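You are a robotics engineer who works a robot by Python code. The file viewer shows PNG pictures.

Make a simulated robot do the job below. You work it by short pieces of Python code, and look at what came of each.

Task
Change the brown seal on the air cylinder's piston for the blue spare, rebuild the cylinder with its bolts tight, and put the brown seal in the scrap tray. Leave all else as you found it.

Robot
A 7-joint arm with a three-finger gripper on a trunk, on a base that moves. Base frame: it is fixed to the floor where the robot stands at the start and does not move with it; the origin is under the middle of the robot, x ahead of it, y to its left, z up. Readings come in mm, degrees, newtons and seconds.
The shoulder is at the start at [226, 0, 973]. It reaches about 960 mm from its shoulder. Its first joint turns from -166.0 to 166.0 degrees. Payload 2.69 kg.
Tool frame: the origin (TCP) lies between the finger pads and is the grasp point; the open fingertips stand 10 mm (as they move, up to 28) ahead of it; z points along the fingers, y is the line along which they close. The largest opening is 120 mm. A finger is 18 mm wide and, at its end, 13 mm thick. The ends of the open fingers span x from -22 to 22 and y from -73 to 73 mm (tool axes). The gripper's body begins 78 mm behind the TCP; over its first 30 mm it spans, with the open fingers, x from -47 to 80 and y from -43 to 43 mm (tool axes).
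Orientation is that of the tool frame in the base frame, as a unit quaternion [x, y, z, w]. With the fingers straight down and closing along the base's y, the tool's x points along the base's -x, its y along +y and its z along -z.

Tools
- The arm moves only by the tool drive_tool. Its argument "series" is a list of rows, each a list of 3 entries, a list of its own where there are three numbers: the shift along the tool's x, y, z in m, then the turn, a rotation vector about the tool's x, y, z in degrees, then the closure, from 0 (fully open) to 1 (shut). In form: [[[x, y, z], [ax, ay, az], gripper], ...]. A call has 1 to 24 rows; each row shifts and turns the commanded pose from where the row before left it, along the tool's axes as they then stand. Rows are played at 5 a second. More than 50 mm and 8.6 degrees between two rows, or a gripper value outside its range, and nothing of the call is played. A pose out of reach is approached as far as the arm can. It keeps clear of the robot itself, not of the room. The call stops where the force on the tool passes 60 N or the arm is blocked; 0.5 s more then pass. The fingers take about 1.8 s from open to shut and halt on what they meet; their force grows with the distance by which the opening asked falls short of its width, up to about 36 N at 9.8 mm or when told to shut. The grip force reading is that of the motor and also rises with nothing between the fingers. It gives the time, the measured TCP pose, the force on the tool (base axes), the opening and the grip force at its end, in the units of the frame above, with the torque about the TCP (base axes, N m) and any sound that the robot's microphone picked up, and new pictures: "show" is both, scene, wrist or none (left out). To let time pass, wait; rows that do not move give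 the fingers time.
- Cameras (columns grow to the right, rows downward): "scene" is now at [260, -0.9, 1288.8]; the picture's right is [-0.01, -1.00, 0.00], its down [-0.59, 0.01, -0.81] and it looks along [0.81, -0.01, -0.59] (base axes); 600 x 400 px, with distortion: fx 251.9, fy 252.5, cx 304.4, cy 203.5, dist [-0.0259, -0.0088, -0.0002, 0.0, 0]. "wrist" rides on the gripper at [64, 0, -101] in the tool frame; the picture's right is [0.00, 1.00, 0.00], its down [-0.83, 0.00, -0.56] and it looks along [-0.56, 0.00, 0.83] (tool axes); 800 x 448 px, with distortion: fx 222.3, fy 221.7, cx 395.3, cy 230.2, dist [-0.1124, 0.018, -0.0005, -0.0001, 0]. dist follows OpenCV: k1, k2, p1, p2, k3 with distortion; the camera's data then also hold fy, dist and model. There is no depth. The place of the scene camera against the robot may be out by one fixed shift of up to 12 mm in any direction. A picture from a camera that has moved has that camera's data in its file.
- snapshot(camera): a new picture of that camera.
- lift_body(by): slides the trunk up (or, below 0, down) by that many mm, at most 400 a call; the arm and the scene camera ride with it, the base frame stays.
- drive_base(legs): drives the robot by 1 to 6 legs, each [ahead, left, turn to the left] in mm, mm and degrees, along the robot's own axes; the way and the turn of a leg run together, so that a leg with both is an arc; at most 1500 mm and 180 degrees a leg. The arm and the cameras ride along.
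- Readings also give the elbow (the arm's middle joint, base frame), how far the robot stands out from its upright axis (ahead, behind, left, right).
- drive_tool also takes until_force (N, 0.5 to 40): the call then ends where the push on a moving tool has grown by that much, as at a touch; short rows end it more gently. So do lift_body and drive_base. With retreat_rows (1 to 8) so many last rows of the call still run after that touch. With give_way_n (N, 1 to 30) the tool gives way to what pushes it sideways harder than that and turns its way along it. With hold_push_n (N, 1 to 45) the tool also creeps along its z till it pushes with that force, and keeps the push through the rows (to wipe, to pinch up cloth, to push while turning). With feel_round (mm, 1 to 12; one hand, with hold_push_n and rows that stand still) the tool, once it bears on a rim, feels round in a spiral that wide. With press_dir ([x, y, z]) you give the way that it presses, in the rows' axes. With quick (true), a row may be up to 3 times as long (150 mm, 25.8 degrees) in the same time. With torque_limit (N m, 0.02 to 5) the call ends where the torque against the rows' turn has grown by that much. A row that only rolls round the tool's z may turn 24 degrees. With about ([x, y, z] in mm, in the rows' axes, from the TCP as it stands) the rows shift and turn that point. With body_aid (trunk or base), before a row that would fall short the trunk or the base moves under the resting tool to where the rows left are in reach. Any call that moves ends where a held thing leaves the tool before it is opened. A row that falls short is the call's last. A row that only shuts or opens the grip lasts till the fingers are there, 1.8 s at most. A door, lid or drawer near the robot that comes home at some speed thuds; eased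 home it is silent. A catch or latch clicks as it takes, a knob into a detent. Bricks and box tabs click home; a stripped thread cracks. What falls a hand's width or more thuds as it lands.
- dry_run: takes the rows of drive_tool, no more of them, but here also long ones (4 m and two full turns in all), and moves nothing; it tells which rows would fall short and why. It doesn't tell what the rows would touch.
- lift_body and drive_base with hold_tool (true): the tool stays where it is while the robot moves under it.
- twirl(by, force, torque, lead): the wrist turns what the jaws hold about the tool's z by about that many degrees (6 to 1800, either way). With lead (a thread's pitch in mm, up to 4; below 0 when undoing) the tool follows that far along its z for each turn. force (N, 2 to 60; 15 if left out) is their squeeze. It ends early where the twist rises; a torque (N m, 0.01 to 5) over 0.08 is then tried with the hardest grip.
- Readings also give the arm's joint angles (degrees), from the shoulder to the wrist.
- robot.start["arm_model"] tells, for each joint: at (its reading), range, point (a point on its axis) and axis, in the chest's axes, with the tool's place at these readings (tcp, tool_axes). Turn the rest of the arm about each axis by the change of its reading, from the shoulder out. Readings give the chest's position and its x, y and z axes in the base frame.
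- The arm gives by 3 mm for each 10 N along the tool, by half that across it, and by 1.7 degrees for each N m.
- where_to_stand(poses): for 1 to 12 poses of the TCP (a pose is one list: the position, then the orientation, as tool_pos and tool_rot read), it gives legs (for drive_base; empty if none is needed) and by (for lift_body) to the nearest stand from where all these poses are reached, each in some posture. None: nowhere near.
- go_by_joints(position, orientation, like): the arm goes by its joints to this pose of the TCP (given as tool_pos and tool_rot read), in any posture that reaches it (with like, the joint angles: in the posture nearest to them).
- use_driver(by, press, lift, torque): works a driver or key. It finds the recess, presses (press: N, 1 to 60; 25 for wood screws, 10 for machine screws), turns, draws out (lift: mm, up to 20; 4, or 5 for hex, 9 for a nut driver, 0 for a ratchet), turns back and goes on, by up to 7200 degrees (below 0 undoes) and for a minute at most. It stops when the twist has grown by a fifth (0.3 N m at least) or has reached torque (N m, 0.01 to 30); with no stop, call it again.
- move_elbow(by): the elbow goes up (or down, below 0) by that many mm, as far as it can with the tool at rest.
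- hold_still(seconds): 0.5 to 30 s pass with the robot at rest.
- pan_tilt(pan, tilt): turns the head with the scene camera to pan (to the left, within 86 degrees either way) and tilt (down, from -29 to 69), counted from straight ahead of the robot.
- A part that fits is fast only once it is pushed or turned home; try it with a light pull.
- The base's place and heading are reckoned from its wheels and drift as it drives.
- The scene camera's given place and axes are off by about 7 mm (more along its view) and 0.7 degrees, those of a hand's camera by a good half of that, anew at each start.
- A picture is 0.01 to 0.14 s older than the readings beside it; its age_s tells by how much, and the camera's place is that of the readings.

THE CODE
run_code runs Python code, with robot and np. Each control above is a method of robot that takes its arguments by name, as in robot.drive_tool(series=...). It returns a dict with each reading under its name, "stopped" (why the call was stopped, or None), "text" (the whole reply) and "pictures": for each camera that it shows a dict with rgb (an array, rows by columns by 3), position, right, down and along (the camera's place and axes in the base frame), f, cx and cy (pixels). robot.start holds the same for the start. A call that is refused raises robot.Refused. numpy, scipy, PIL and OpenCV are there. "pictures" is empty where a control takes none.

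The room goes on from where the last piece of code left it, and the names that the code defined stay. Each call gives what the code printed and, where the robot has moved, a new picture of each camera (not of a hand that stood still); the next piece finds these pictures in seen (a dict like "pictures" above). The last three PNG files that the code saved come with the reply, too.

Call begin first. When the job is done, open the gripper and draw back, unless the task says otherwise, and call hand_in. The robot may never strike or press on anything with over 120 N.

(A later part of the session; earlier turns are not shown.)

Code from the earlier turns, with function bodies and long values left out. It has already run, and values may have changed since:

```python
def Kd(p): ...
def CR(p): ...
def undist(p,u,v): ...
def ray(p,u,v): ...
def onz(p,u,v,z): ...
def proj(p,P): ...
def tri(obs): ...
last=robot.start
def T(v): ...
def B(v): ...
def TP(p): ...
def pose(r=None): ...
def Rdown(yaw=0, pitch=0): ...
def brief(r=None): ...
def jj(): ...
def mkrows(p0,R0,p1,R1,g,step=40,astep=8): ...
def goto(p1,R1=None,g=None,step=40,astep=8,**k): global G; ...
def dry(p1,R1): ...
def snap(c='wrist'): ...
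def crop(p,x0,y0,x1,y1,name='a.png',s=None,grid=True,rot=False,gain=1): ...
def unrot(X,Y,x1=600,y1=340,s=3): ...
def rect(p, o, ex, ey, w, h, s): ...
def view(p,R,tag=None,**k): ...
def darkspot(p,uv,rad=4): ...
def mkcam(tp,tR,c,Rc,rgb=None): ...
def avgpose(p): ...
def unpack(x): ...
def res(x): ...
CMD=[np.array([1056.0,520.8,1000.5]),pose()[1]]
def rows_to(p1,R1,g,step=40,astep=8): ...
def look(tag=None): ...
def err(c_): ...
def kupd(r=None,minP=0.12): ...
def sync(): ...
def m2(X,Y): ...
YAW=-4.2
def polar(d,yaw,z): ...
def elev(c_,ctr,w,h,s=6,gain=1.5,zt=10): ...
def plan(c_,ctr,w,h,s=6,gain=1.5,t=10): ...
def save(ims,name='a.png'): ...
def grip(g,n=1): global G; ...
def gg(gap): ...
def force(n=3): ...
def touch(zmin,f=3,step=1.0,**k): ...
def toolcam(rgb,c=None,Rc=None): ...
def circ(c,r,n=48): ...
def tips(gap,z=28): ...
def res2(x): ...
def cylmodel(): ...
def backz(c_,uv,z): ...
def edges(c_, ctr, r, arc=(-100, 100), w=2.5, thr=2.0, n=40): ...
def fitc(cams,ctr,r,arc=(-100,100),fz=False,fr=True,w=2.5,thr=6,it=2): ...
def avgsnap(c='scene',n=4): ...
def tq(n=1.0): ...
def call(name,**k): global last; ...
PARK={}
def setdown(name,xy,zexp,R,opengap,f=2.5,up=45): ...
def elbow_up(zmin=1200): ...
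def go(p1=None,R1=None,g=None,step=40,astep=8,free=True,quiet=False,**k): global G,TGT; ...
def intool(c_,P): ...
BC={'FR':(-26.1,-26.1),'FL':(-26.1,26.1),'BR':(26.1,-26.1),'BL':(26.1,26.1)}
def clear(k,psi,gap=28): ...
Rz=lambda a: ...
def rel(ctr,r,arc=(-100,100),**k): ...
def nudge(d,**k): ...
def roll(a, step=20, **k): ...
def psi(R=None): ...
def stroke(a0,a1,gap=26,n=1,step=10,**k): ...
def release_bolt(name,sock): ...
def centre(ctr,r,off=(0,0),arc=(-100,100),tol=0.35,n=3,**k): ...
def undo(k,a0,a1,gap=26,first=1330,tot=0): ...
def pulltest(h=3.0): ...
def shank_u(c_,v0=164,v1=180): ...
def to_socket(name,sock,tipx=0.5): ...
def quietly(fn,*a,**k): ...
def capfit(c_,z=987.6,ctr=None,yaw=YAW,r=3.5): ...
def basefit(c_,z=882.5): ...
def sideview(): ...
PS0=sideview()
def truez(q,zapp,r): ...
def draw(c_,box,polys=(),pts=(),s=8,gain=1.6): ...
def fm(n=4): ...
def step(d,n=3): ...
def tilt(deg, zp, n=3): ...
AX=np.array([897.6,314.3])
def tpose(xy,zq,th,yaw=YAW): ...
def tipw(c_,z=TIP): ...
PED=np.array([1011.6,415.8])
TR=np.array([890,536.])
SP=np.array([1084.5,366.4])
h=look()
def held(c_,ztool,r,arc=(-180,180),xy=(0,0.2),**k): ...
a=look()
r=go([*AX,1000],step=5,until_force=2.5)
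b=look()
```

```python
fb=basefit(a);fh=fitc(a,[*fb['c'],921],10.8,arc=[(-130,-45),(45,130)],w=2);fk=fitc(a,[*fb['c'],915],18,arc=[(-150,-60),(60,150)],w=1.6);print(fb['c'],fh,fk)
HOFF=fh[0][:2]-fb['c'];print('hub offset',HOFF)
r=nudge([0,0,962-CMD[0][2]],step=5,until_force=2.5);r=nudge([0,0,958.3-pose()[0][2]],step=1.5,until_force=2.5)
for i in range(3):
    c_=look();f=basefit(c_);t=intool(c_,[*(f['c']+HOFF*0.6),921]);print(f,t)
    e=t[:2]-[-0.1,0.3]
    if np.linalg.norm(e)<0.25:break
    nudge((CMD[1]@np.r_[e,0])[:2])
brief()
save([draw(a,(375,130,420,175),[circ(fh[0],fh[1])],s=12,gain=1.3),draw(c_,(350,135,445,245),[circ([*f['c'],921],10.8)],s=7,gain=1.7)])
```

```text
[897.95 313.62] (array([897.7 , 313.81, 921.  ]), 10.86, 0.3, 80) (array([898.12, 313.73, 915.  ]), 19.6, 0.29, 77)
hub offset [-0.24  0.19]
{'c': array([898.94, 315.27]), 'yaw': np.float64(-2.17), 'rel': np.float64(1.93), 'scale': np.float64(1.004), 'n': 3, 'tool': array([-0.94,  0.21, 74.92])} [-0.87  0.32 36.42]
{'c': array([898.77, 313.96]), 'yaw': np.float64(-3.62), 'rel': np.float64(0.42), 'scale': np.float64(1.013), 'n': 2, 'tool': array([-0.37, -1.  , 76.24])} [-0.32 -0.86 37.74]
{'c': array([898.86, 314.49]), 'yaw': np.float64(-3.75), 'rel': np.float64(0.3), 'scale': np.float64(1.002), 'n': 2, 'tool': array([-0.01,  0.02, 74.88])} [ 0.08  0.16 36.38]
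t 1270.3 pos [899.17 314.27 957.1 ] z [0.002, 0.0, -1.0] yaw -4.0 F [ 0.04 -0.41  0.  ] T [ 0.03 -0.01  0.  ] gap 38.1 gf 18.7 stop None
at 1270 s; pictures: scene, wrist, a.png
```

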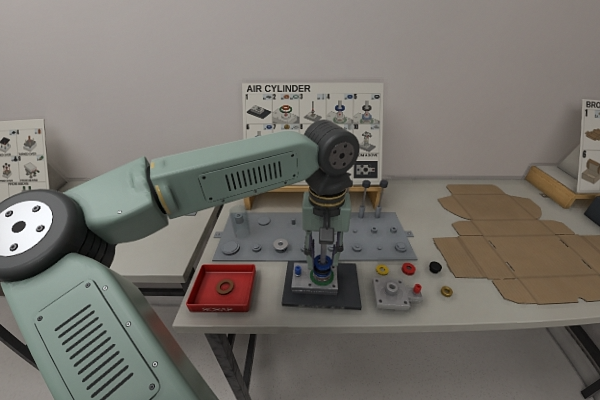

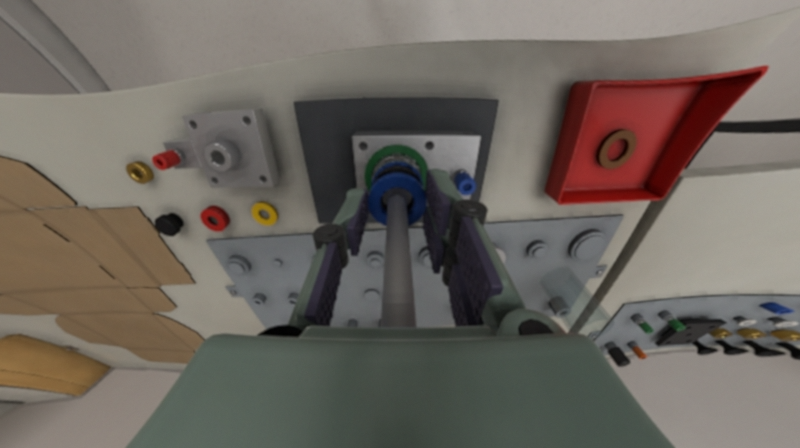

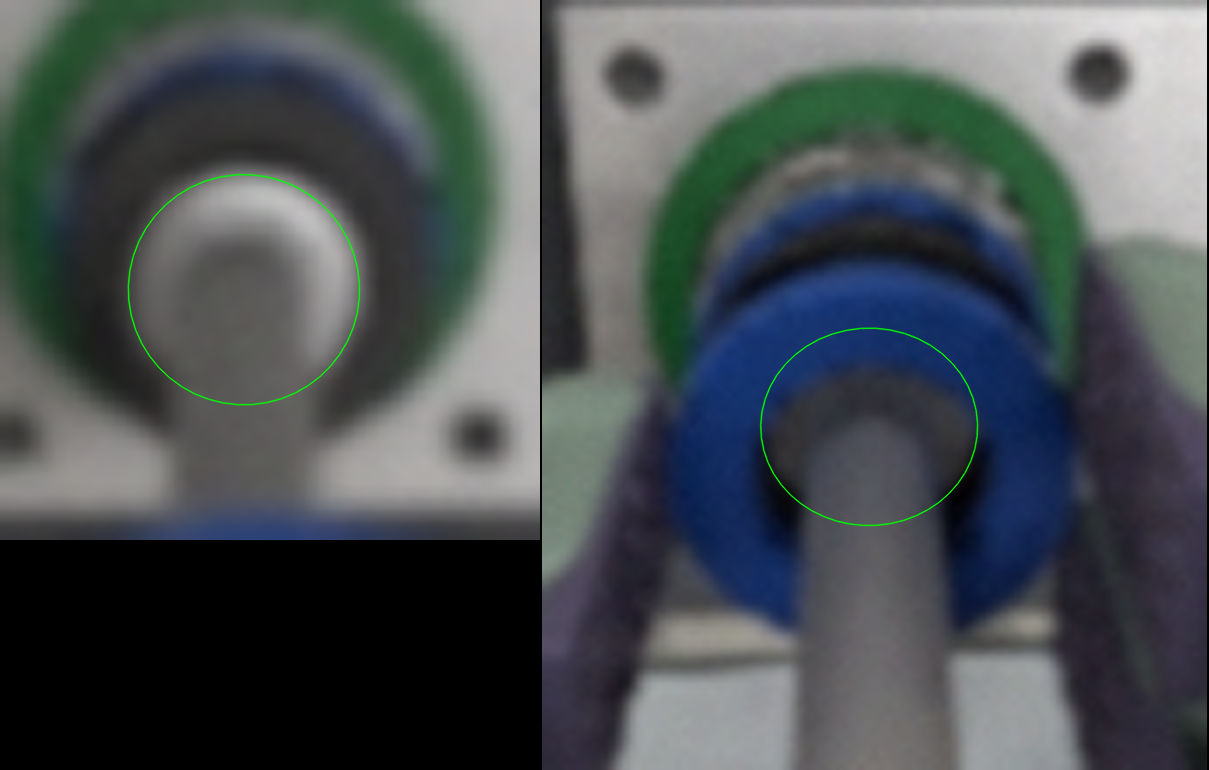

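```python
grip(gg(41.5));grip(gg(50),2);a=look();brief()
nudge([0,0,1085-CMD[0][2]],step=10,until_force=3)
def side_check():
    go(polar(70,35,1090),Rdown(35,12),g=0);go(polar(55,38,1030),Rdown(38,35))
    v=sideview()
    go(polar(45,40,1000),Rdown(40,35));go(polar(60,35,1090),Rdown(35,15))
    return v
PS1=side_check()
save([draw(a,(350,135,445,245),s=5,gain=1.7),elev(PS0[1],[*AX,915],56,70,9,gain=1.6,zt=5),elev(PS1[1],[*AX,915],56,70,9,gain=1.6,zt=5)])
```

```text
t 1272.4 pos [899.17 314.27 957.1 ] z [0.002, 0.0, -1.0] yaw -4.0 F [-0.16  0.16  0.  ] T [ 0.02 -0.02  0.02] gap 50.0 gf 0.1 stop None
   j [-42.7, 118.1, 82.1, 139.2, 89.4, 100.9, 41.9] elbow [ 765.67  548.97 1209.1 ] trunk [-612.0, 1.0]
at 1288 s; pictures: scene, wrist, a.png
```

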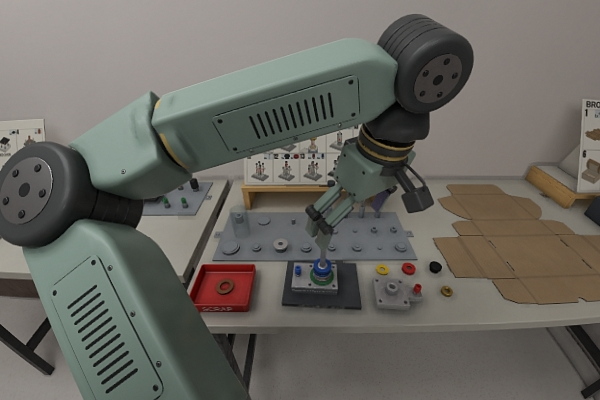

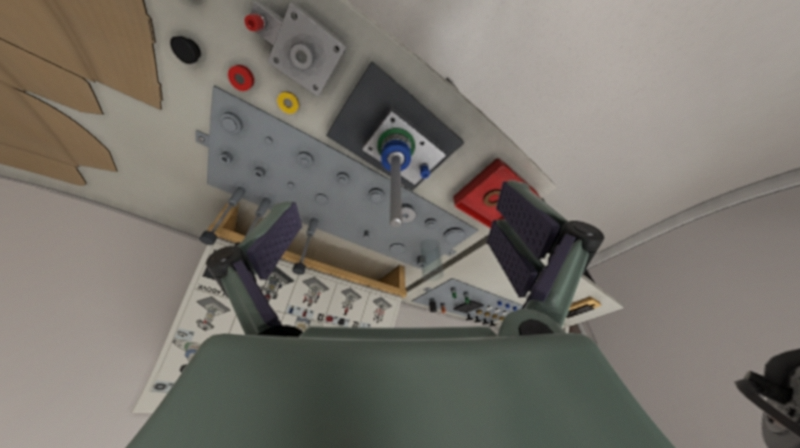

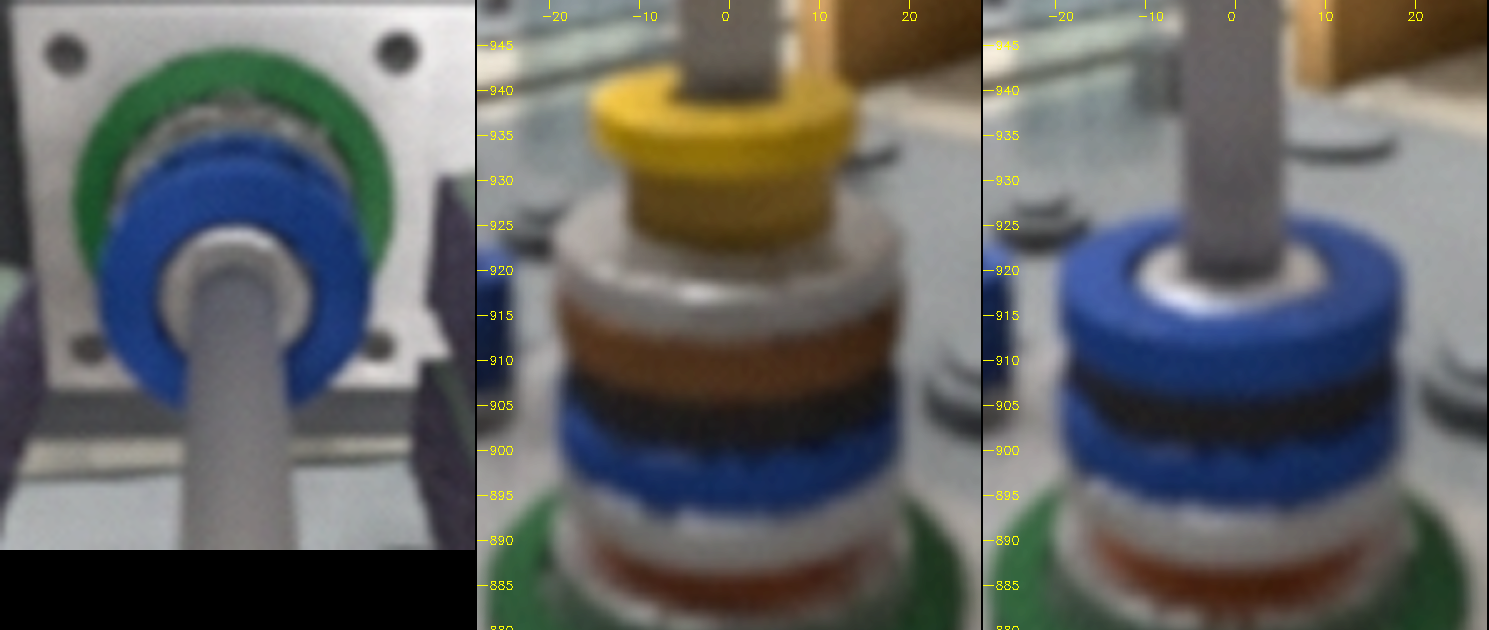

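```python
def rodtop(c_,xy=None):
    f=fitc(c_,[*(AX if xy is None else xy),1033],6,arc=(-100,100),w=2.5,thr=5);return f
def rodscan():
    out=[]
    for z in [1085,1075]:
        go([*AX,z],Rdown(YAW));c_=look();f=rodtop(c_);b=basefit(c_);out.append((f[0][:2],f[0][:2]-b['c']));print('rod',f,'base',b['c'],b['n'])
    return np.mean([o[0] for o in out],0),np.mean([o[1] for o in out],0),c_,f
go([*AX,1090],Rdown(YAW),g=gg(48));RT_,RO_,c0,f0=rodscan();print(RT_,RO_)
go([*AX,1085]);go([*PED,1080]);go([*PED,915],step=25)
c_,f,t=centre([*PED,871],19,off=(0,0.2),n=2)
r=nudge([0,0,896.8-CMD[0][2]],step=4,until_force=2.5);c_,f,t=centre([*PED,871],19,off=(0,0.2),n=2,arc=(-70,70))
grip(gg(42));grip(gg(32),2);brief();nudge([0,0,15],step=3,until_force=3);h=look()
print('outer',held(h,25.7,19,arc=[(-60,60)]));print('inner',held(h,25.7,6.8,w=1.5))
save([draw(c0,(375,165,420,215),[circ(f0[0],f0[1])],s=10,gain=1.5),draw(c_,(345,145,450,245),s=5,gain=1.5),draw(h,(345,145,450,245),s=5,gain=1.5)])
```

```text
rod (array([ 898.04,  314.31, 1033.  ]), 6.03, 0.13, 38) base [898.37 314.  ] 4
rod (array([ 897.89,  314.81, 1033.  ]), 6.13, 0.15, 40) base [898.16 314.19] 4
[897.97 314.56] [-0.3   0.46]
  centre (array([1012.81,  416.26,  871.  ]), 19.07, 0.08, 40) tool [-1.98  1.3  43.91]
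  centre (array([1013.53,  416.67,  871.  ]), 19.08, 0.13, 40) tool [-0.52  0.24 44.7 ]
  centre (array([1012.79,  416.87,  871.  ]), 19.19, 0.1, 40) tool [ 0.42 -0.04 25.2 ]
  centre (array([1012.9 ,  416.89,  871.  ]), 19.11, 0.07, 40) tool [ 0.36 -0.1  25.26]
t 1302.2 pos [1013.91  416.54  896.2 ] z [0.0, 0.0, -1.0] yaw -4.2 F [-0.01  0.32 -0.2 ] T [-0.03 -0.02 -0.03] gap 37.7 gf 16.2 stop None
outer ((array([1011.21,  416.98,  885.74]), 19.99, 0.18, 33), array([ 1.04,  0.56, 25.7 ]))
inner ((array([1011.72,  416.63,  885.74]), 5.76, 0.08, 40), array([ 0.51,  0.25, 25.7 ]))
at 1304 s; pictures: scene, wrist, a.png
```

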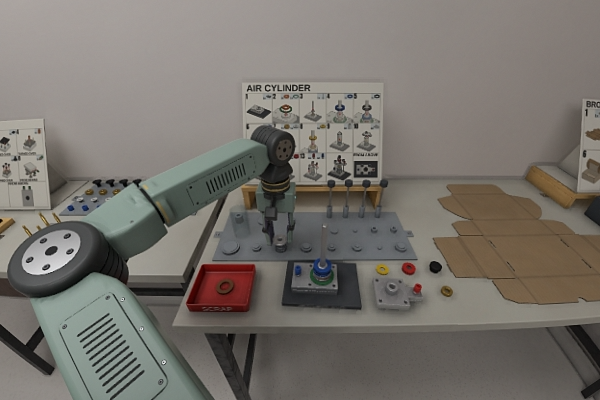

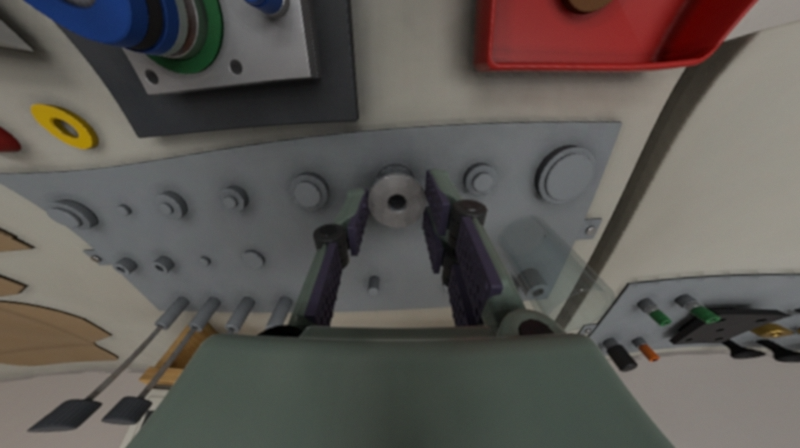

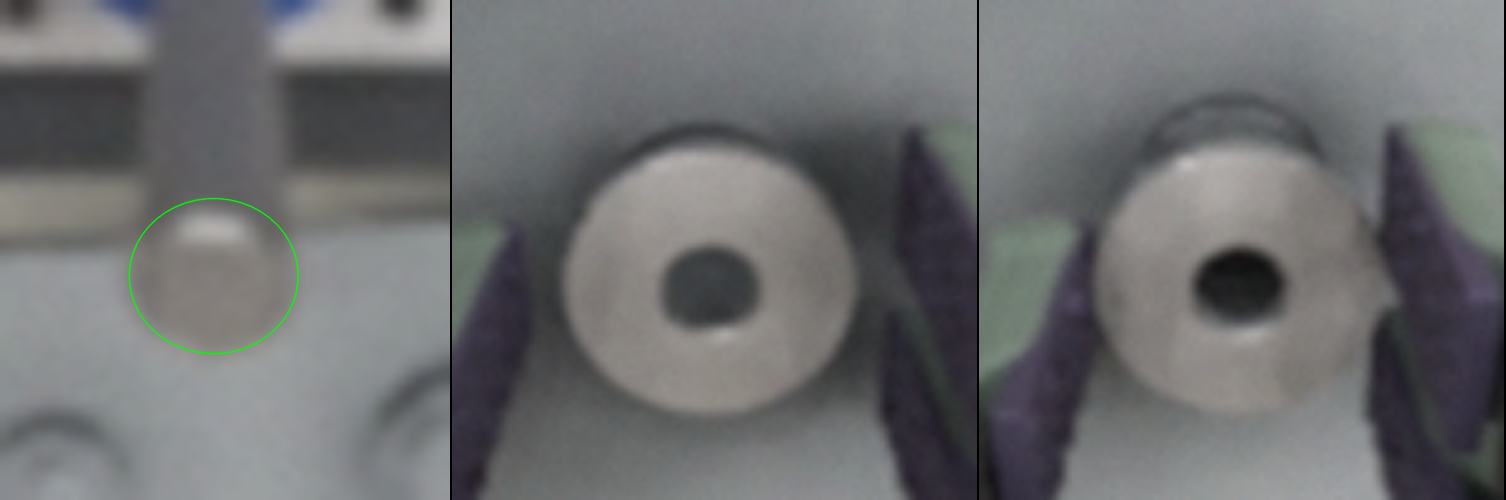

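```python
def axisfit(c_,z=882.5):
    est=[]
    for k,v in BC.items():
        o=Rz(-4.1)@np.array(v)*0.995
        try: f=fitc(c_,[*(np.array([898,314.2])+o),z],2.9,arc=(-180,180),w=2.2,thr=8)
        except Exception: continue
        if f[3]>30 and f[2]<0.25 and abs(f[1]-2.9)<0.6 and (k[0]=='F' or c_['tp'][2]>1060): est.append(f[0][:2]-o)
    return np.mean(est,0),len(est)
def servo_axis(zw,off,ro=(0,0),n=3,tol=0.3):
    for i in range(n):
        c_=look();ax,m=axisfit(c_);t=intool(c_,[*(ax+np.array(ro)),zw]);e=t[:2]-np.array(off);print('  axis',ax,m,'tool',t)
        if np.linalg.norm(e)<tol or np.linalg.norm(e)>4:break
        nudge((CMD[1]@np.r_[e,0])[:2])
    return c_
def thread_on(off,zb,R=None,ro=None):
    R=Rdown(YAW) if R is None else R
    go([*AX,1034+zb+22],R);go([*AX,1034+zb+8],R,step=5,until_force=2.5)
    c_=servo_axis(1034,off,RO_ if ro is None else ro)
    r=nudge([0,0,-20],step=1,until_force=2);brief()
    return c_,r
go([*PED,1090]);c_,r=thread_on((0.2,0.25),30.3);m=look()
if not r['stopped']:
    r=nudge([0,0,962-CMD[0][2]],step=4,until_force=2.5);brief()
    if not r['stopped']:
        r=nudge([0,0,958.3-pose()[0][2]],step=1.5,until_force=2.5);brief()
b=look();save([draw(q,(345,130,450,250),s=5,gain=1.5) for q in [c_,m,b]])
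```

```text
axis [898.6  313.51] 4 tool [-0.55 -0.45 38.51]
  axis [897.63 314.89] 3 tool [ 0.48  0.91 38.83]
  axis [897.55 314.72] 4 tool [ 0.49  0.76 38.82]
t 1314.8 pos [ 898.83  315.53 1053.  ] z [-0.004, 0.001, -1.0] yaw -4.3 F [0.02 0.54 0.  ] T [-0.04  0.01  0.03] gap 37.7 gf 16.7 stop None
t 1320.3 pos [898.17 314.98 962.1 ] z [-0.002, -0.0, -1.0] yaw -4.3 F [0.06 0.13 0.1 ] T [-0.01 -0.01  0.04] gap 37.7 gf 15.7 stop None
t 1321.3 pos [898.57 313.85 958.5 ] z [-0.002, -0.0, -1.0] yaw -4.3 F [-0.32 -0.01 -0.2 ] T [-0.01 -0.03 -0.01] gap 37.7 gf 16.2 stop None
at 1322 s; pictures: scene, wrist, a.png
```

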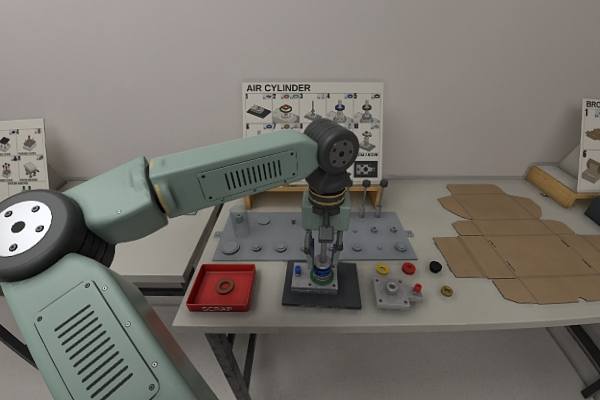

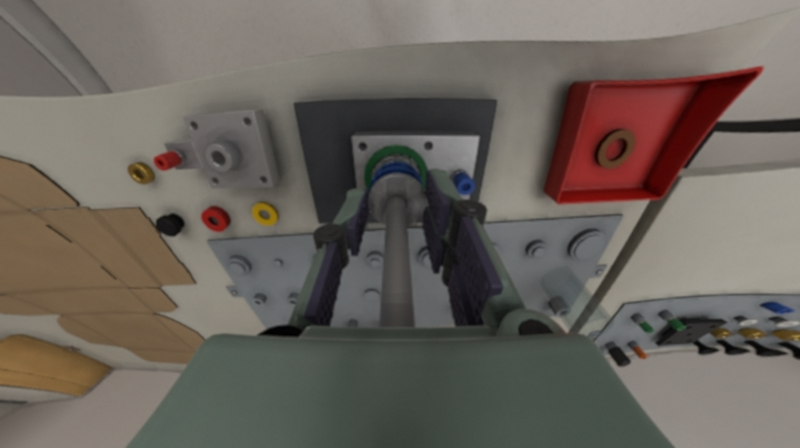

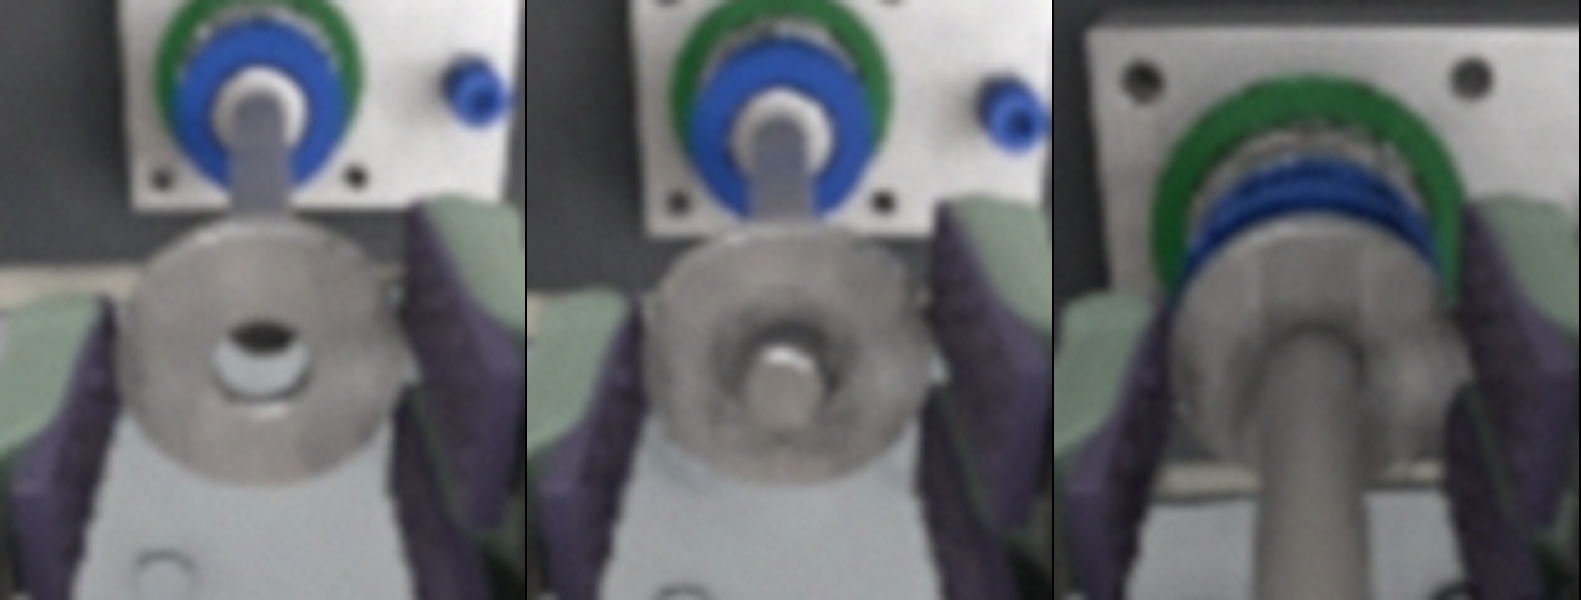

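```python
grip(gg(41.5));grip(gg(50),2);a=look()
nudge([0,0,1085-CMD[0][2]],step=10,until_force=3);RT_,RO_,c0,f0=rodscan();print(RT_,RO_)
def pick(name,ztop,r_,zgrip,gapopen,gapask,R=None,off=(0,0.3),arc=(-100,100),hover=22):
    R=Rdown(YAW) if R is None else R;xy=PARK[name]['xy']
    go([CMD[0][0],CMD[0][1],1088],R,g=gg(gapopen));go([*xy,1088]);go([*xy,zgrip+70]);elbow_up(1195);go([*xy,zgrip+hover],step=20)
    c_,f,t=centre([*xy,ztop],r_,off=off,n=2,arc=arc)
    r=nudge([0,0,zgrip-CMD[0][2]],step=4,until_force=2.5);c_,f,t=centre([*f[0][:2],ztop],r_,off=off,n=2,arc=(-75,75));jj()
    grip(gg(2*r_+4));grip(gg(gapask),2);brief();z=pose()[0][2]
    nudge([0,0,15],step=3,until_force=4);h=look()
    return c_,h,z
c_,h,zg=pick('brass',859.3,11.3,883,34,13)
print('outer',held(h,23.7,11.3,arc=[(-60,60)]));print('inner',held(h,23.7,6.8,w=1.5))
save([draw(q,(345,140,450,245),s=5,gain=1.5) for q in [a,c_,h]])
```

```text
rod (array([ 897.87,  314.5 , 1033.  ]), 5.94, 0.09, 37) base [898.03 314.01] 4
rod (array([ 898.09,  313.49, 1033.  ]), 5.71, 0.12, 40) base [897.85 313.26] 4
[897.98 313.99] [0.04 0.36]
  centre (array([873.86,  30.29, 859.3 ]), 11.49, 0.19, 40) tool [ 1.43 -0.66 46.5 ]
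  centre (array([873.68,  30.2 , 859.3 ]), 11.44, 0.13, 40) tool [ 0.28  0.31 46.94]
  centre (array([873.31,  29.7 , 859.3 ]), 11.68, 0.1, 40) tool [ 0.51  0.48 23.83]
  centre (array([873.46,  29.74, 859.3 ]), 11.66, 0.12, 40) tool [ 0.41  0.5  23.88]
   j [-11.1, 108.2, 91.8, 104.3, 72.6, 83.9, 92.2] elbow [ 852.02  388.39 1148.  ] trunk [-612.0, 1.0]
t 1343.9 pos [873.37  29.74 882.9 ] z [-0.002, -0.0, -1.0] yaw -4.2 F [-0.09 -0.35 -0.1 ] T [-0.01 -0.   -0.01] gap 23.3 gf 32.8 stop None
outer ((array([874.  ,  30.47, 874.31]), 11.59, 0.11, 40), array([-0.53,  0.57, 23.7 ]))
inner ((array([873.6 ,  30.34, 874.31]), 5.97, 0.21, 38), array([-0.14,  0.42, 23.7 ]))
at 1346 s; pictures: scene, wrist, a.png
```

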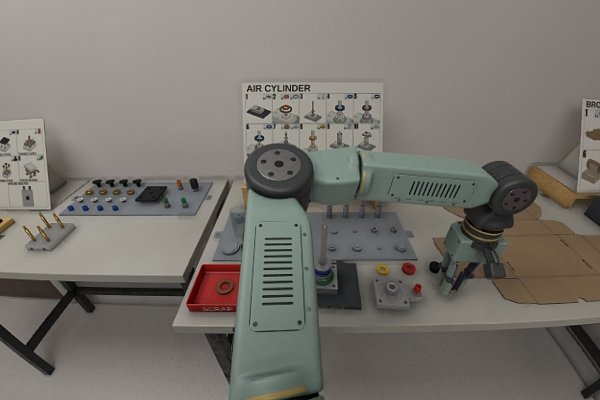

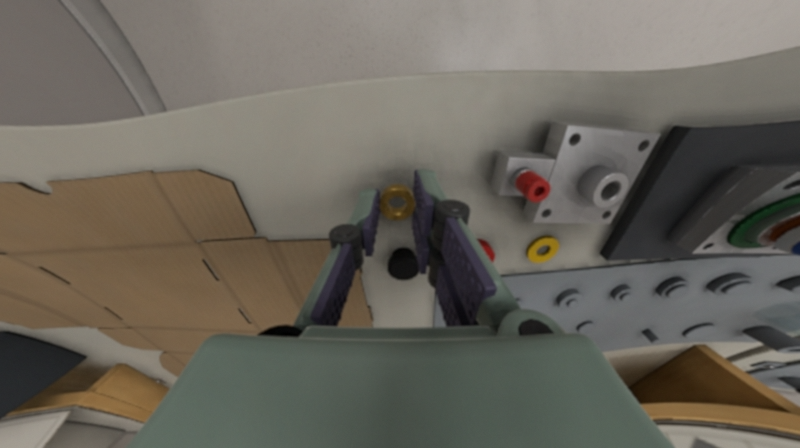

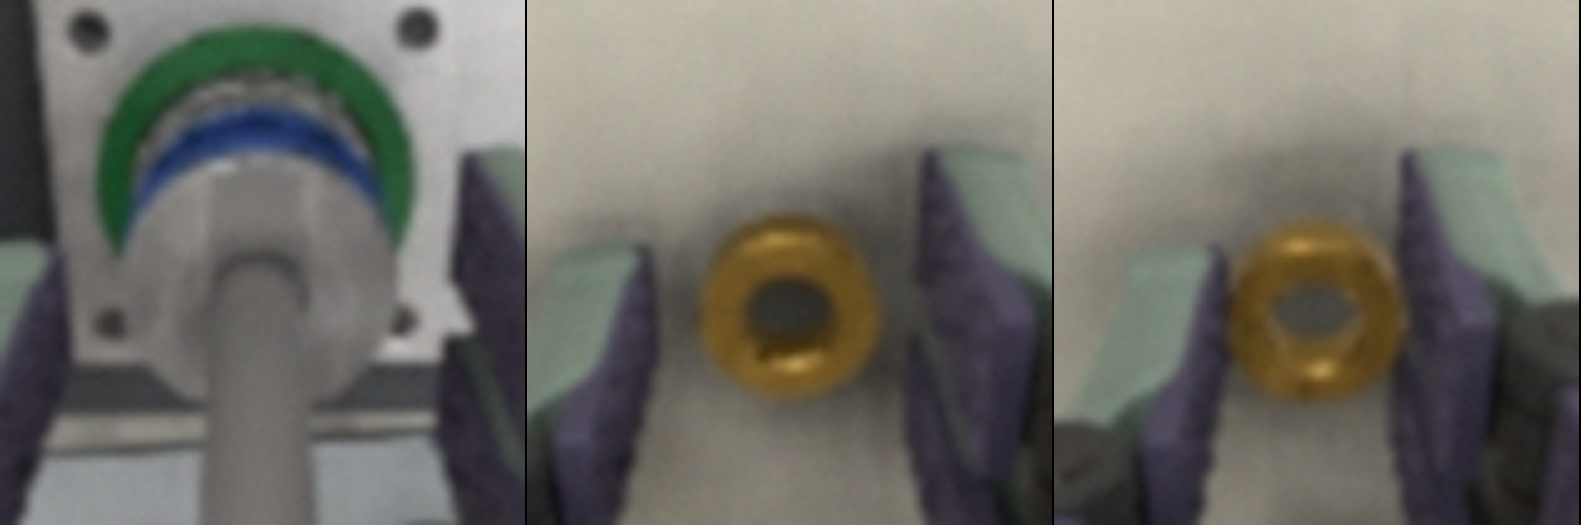

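```python
go([875,30,1092]);c_,r=thread_on((-0.3,0.5),33.7);m=look()
if not r['stopped']:
    r=nudge([0,0,968-CMD[0][2]],step=4,until_force=2.5);brief()
    if not r['stopped']:
        r=nudge([0,0,-14],step=1,until_force=2.5);brief();print(fm())
        for i in range(10):
            F,M,p_=step([0,0,-0.8]);print(i,F,M,p_)
            if F[2]>18:break
b=look();save([draw(q,(345,130,450,250),s=5,gain=1.5) for q in [c_,m,b]])
```

```text
axis [897.9  314.13] 4 tool [ 0.37 -1.14 42.63]
  axis [898.43 314.32] 3 tool [-0.38  0.62 42.14]
t 1356.3 pos [ 897.01  311.39 1055.2 ] z [-0.002, -0.0, -1.0] yaw -4.3 F [ 0.48 -0.15 -0.4 ] T [-0.02 -0.02  0.01] gap 23.3 gf 33.0 stop None
t 1361.6 pos [896.72 313.41 968.  ] z [-0.002, -0.0, -1.0] yaw -4.3 F [-0.75 -0.27 -0.2 ] T [0.01 0.01 0.01] gap 23.3 gf 32.5 stop None
STOP stopped in row 10: the force on the tool changed by as much as was asked; the commanded pose now lies on the r
t 1364.1 pos [896.37 313.18 960.  ] z [-0.002, -0.0, -1.0] yaw -4.3 F [ 0.26 -0.44  0.4 ] T [0.01 0.03 0.03] gap 23.3 gf 32.2 stop stopped in row 10: the force on the tool changed by as much as was asked; the commanded pose now lies on the row's line, as far along as the tool got
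(array([-0.06, -0.13, -0.7 ]), array([-0.01,  0.02,  0.  ]))
0 [1.04 0.37 0.8 ] [0.   0.   0.01] [896.37 313.18 960.  ]
1 [ 0.58 -0.43  3.  ] [-0.03 -0.    0.05] [896.37 313.18 959.9 ]
  >> heard: snap
2 [ 0.44 -0.06  5.5 ] [ 0.01 -0.05  0.01] [896.34 313.27 960.2 ]
3 [0.09 0.03 6.7 ] [0.03 0.03 0.01] [896.28 313.15 960.2 ]
4 [-0.99  0.39 10.4 ] [ 0.02 -0.   -0.01] [896.28 313.15 960.1 ]
5 [-0.29  0.22 11.8 ] [ 0.04 -0.02  0.  ] [896.28 313.15 960.1 ]
6 [-0.46  1.   14.7 ] [ 0.02  0.02 -0.01] [896.31 313.05 960.  ]
7 [ 0.55  0.83 13.6 ] [-0.03 -0.06  0.  ] [896.22 313.02 960.  ]
8 [ 0.01 -0.32 17.  ] [-0.01 -0.03  0.04] [896.25 312.92 960.  ]
9 [ 0.03  0.22 18.2 ] [-0.04 -0.07 -0.02] [896.41 312.77 959.9 ]
at 1375 s; pictures: scene, wrist, a.png
```

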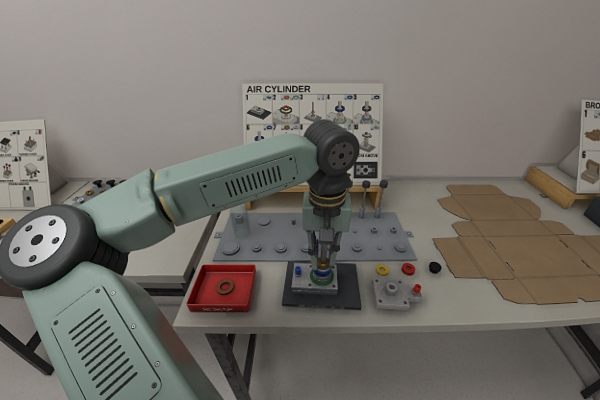

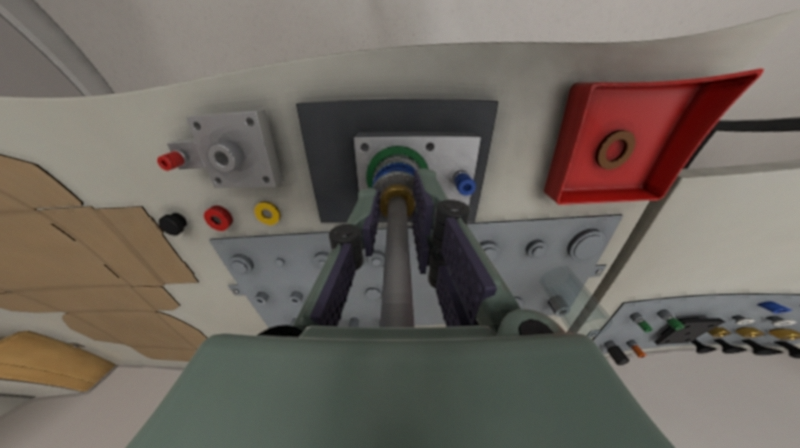

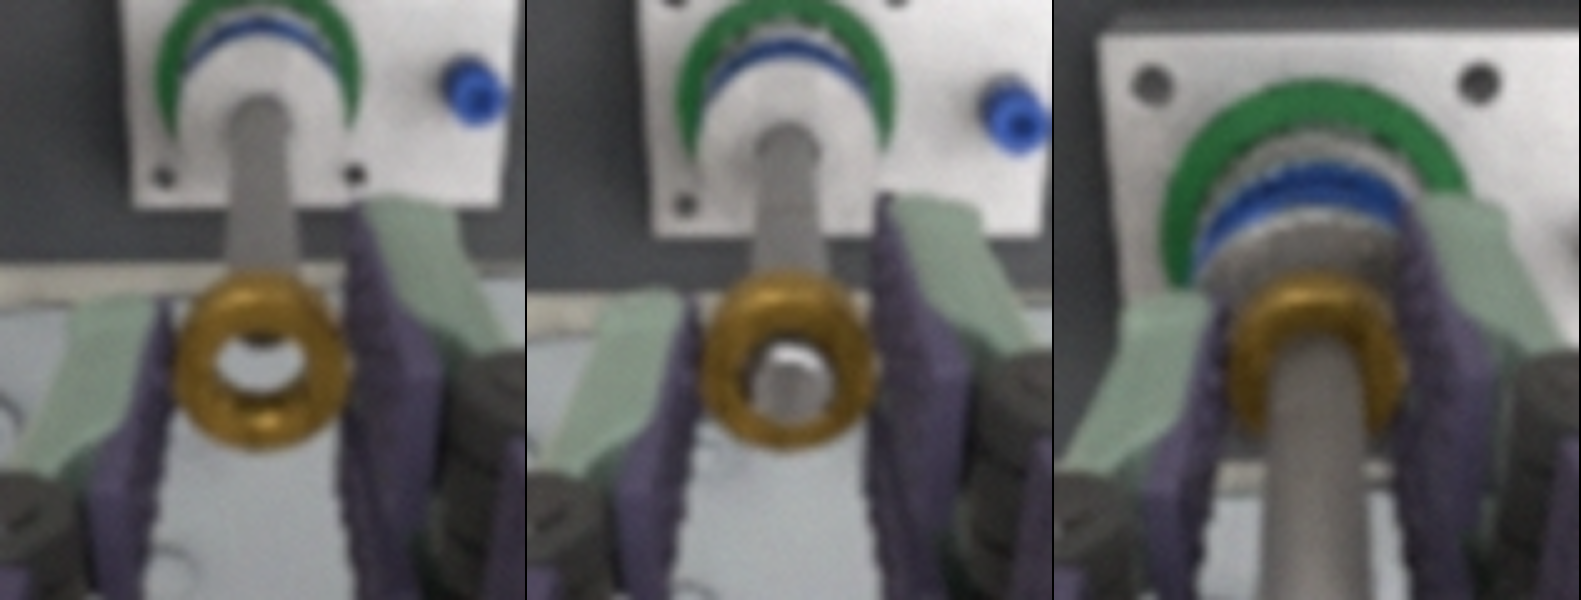

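```python
print(step([0,0,7.5]));print(step([0,0,4.5],6));s1_=avgsnap(n=2);print(step([0,0,-4.8],4));s2_=avgsnap(n=2)
grip(gg(27));grip(gg(36),2);sync();nudge([0,0,1085-CMD[0][2]],step=10,until_force=3)
RT_,RO_,c0,f0=rodscan();print(RT_,RO_)
c_,h,zg=pick('yellow',854.3,15,879.3,40,24)
print('outer',held(h,25,15,arc=[(-60,60)]));print('inner',held(h,25,6.8,w=1.5))
save([draw(q,(298,235,345,295),s=8,gain=1.7) for q in [s1_,s2_]]+[draw(q,(345,140,450,245),s=4,gain=1.5) for q in [c_,h]])
```

```text
(array([0.43, 0.89, 2.4 ]), array([-0.02, -0.03,  0.03]), array([896.63, 312.74, 960.5 ]))
(array([-0.26,  0.12, -3.  ]), array([ 0.02, -0.02, -0.02]), array([897.42, 313.23, 963.6 ]))
(array([-0.1 ,  0.28,  3.2 ]), array([-0.05,  0.  ,  0.01]), array([897.3 , 314.46, 959.9 ]))
rod (array([ 897.62,  313.68, 1033.  ]), 6.41, 0.12, 37) base [898.77 313.2 ] 4
rod (array([ 897.63,  314.46, 1033.  ]), 6.06, 0.11, 40) base [898.14 314.18] 4
[897.63 314.07] [-0.83  0.38]
  centre (array([939.58, 161.49, 854.3 ]), 14.49, 0.12, 40) tool [ 0.88 -0.63 47.32]
  centre (array([939.46, 160.54, 854.3 ]), 14.42, 0.13, 40) tool [ 0.11  0.33 46.85]
  centre (array([940.18, 160.76, 854.3 ]), 14.34, 0.11, 40) tool [-0.24  0.8  23.87]
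  centre (array([940.1 , 160.71, 854.3 ]), 14.32, 0.11, 40) tool [-0.17  0.75 23.87]
   j [-30.1, 107.8, 91.3, 107.9, 73.5, 83.7, 107.6] elbow [ 823.01  501.49 1147.  ] trunk [-613.0, 0.0]
t 1398.5 pos [939.97 161.32 878.9 ] z [0.001, 0.004, -1.0] yaw -4.2 F [ 0.75  0.27 -0.2 ] T [-0.01  0.02  0.01] gap 28.6 gf 15.4 stop None
outer ((array([939.49, 161.47, 869.74]), 14.39, 0.15, 40), array([-0.08,  0.23, 25.  ]))
inner ((array([938.98, 161.46, 869.74]), 6.15, 0.14, 40), array([ 0.42,  0.18, 25.  ]))
at 1400 s; pictures: scene, wrist, a.png
```

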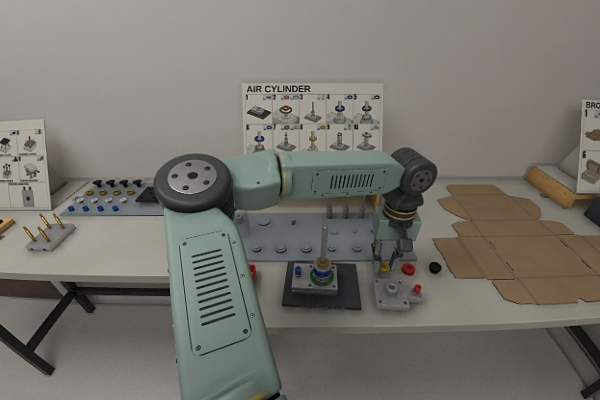

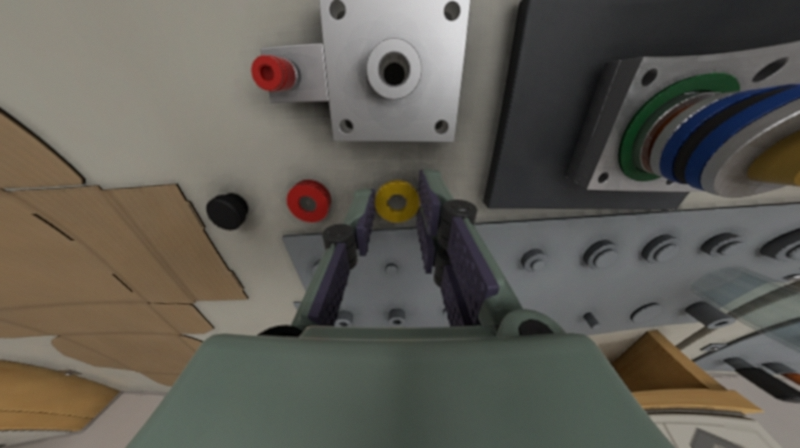

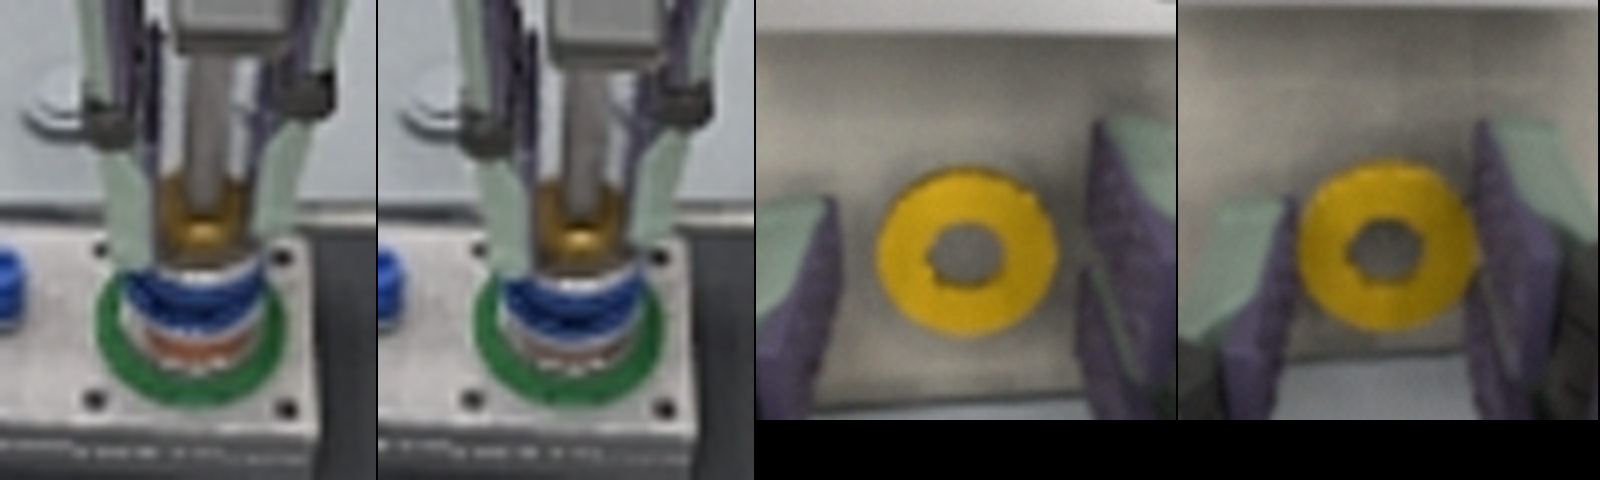

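```python
go([940,160,1092]);c_,r=thread_on((0.2,0.25),30);m=look()
if not r['stopped']:
    r=nudge([0,0,973-CMD[0][2]],step=4,until_force=2.5);brief()
    if not r['stopped']:
        r=nudge([0,0,-13],step=1,until_force=2.5);brief()
        grip(gg(33));grip(gg(42),2);nudge([0,0,1085-CMD[0][2]],step=10,until_force=3)
        PS2=side_check()
        save([elev(PS0[1],[*AX,912],60,80,8,gain=1.6,zt=5),elev(PS2[1],[*AX,912],60,80,8,gain=1.6,zt=5)])
```

```text
axis [898.14 314.04] 3 tool [-0.31 -0.37 38.68]
  axis [898.14 314.1 ] 3 tool [-0.29 -0.33 38.73]
  axis [897.63 314.67] 2 tool [ 1.03  0.42 37.63]
STOP stopped in row 13: the force on the tool changed by as much as was asked; the commanded pose now lies on the r
t 1410.2 pos [ 897.38  313.64 1062.4 ] z [0.001, 0.004, -1.0] yaw -4.2 F [ 0.24  0.51 -0.5 ] T [-0.02  0.05  0.  ] gap 28.6 gf 15.1 stop stopped in row 13: the force on the tool changed by as much as was asked; the commanded pose now lies on the row's line, as far along as the tool got
at 1411 s; pictures: scene, wrist
```

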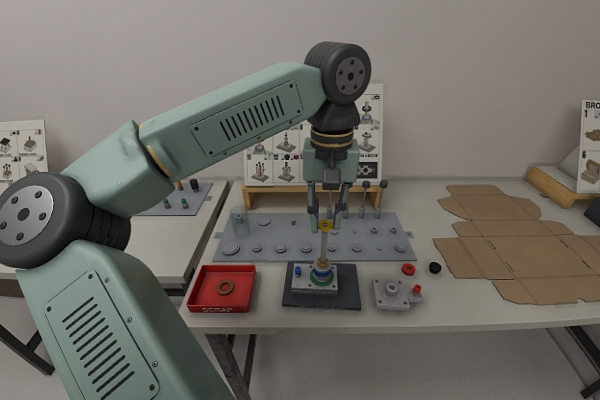

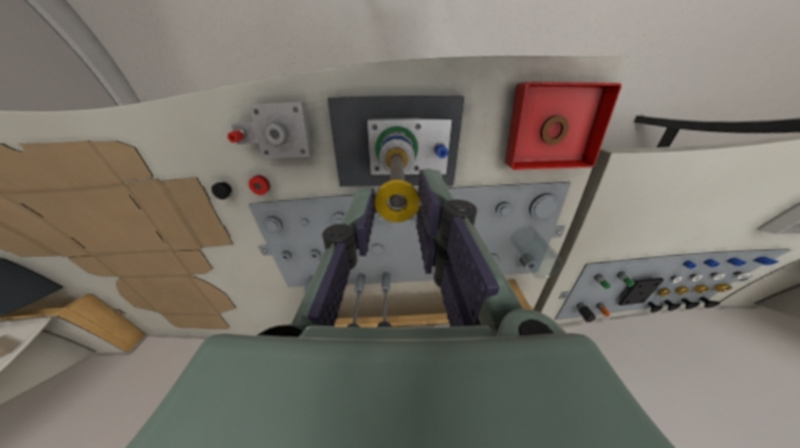

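```python
print(held(m,25,15,arc=[(-60,60)]));ax,n_=axisfit(m);print(ax,n_,intool(m,[*(ax+RO_),1034]))
save([draw(q,(365,160,430,230),s=9,gain=1.8) for q in [c_,m]])
```

```text
((array([ 897.72,  313.91, 1038.32]), 14.48, 0.15, 40), array([ 0.14,  0.54, 25.  ]))
[898.7  314.05] 4 [ 0.04  1.04 29.33]
at 1411 s; pictures: a.png
```

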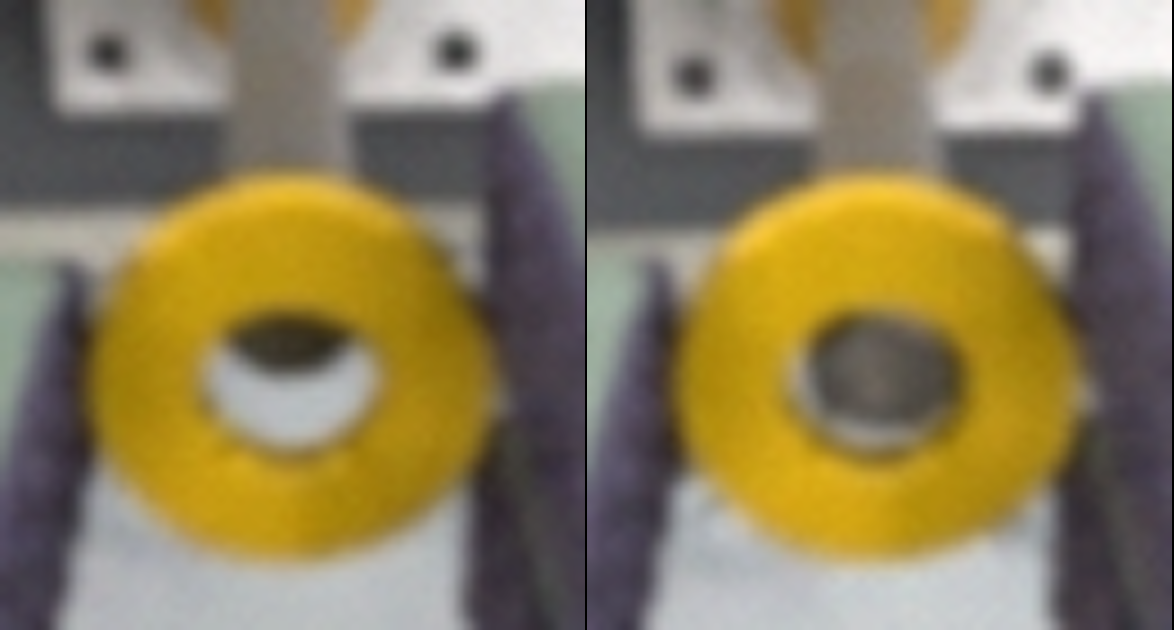

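```python
nudge([-0.3,0.8,0.5]);r=nudge([0,0,-14],step=1,until_force=2.5);brief()
if not r['stopped']:
    r=nudge([0,0,973-CMD[0][2]],step=4,until_force=2.5);brief()
    if not r['stopped']:
        r=nudge([0,0,-13],step=1,until_force=2.5);brief()
        grip(gg(33));grip(gg(42),2);nudge([0,0,1085-CMD[0][2]],step=10,until_force=3)
        PS2=side_check()
        save([elev(PS0[1],[*AX,912],60,80,8,gain=1.6,zt=5),elev(PS2[1],[*AX,912],60,80,8,gain=1.6,zt=5)])
```

```text
t 1415.0 pos [ 897.2   314.43 1047.3 ] z [0.001, 0.004, -1.0] yaw -4.2 F [ 1.06  0.59 -0.1 ] T [0.   0.02 0.  ] gap 28.6 gf 15.5 stop None
t 1419.2 pos [897.03 315.22 972.4 ] z [0.001, 0.004, -1.0] yaw -4.2 F [ 0.5  -1.41 -0.3 ] T [-0.02 -0.04  0.01] gap 28.6 gf 15.6 stop None
STOP stopped in row 9: the force on the tool changed by as much as was asked; the commanded pose now lies on the ro
t 1421.4 pos [897.26 314.56 965.1 ] z [0.001, 0.004, -1.0] yaw -4.2 F [-0.21 -0.6   1.2 ] T [ 0.01  0.01 -0.04] gap 28.6 gf 14.8 stop stopped in row 9: the force on the tool changed by as much as was asked; the commanded pose now lies on the row's line, as far along as the tool got
   j [-42.3, 114.7, 81.2, 139.7, 91.1, 104.1, 41.8] elbow [ 773.51  554.08 1195.4 ] trunk [-614.0, -1.0]
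at 1438 s; pictures: scene, wrist, a.png
```

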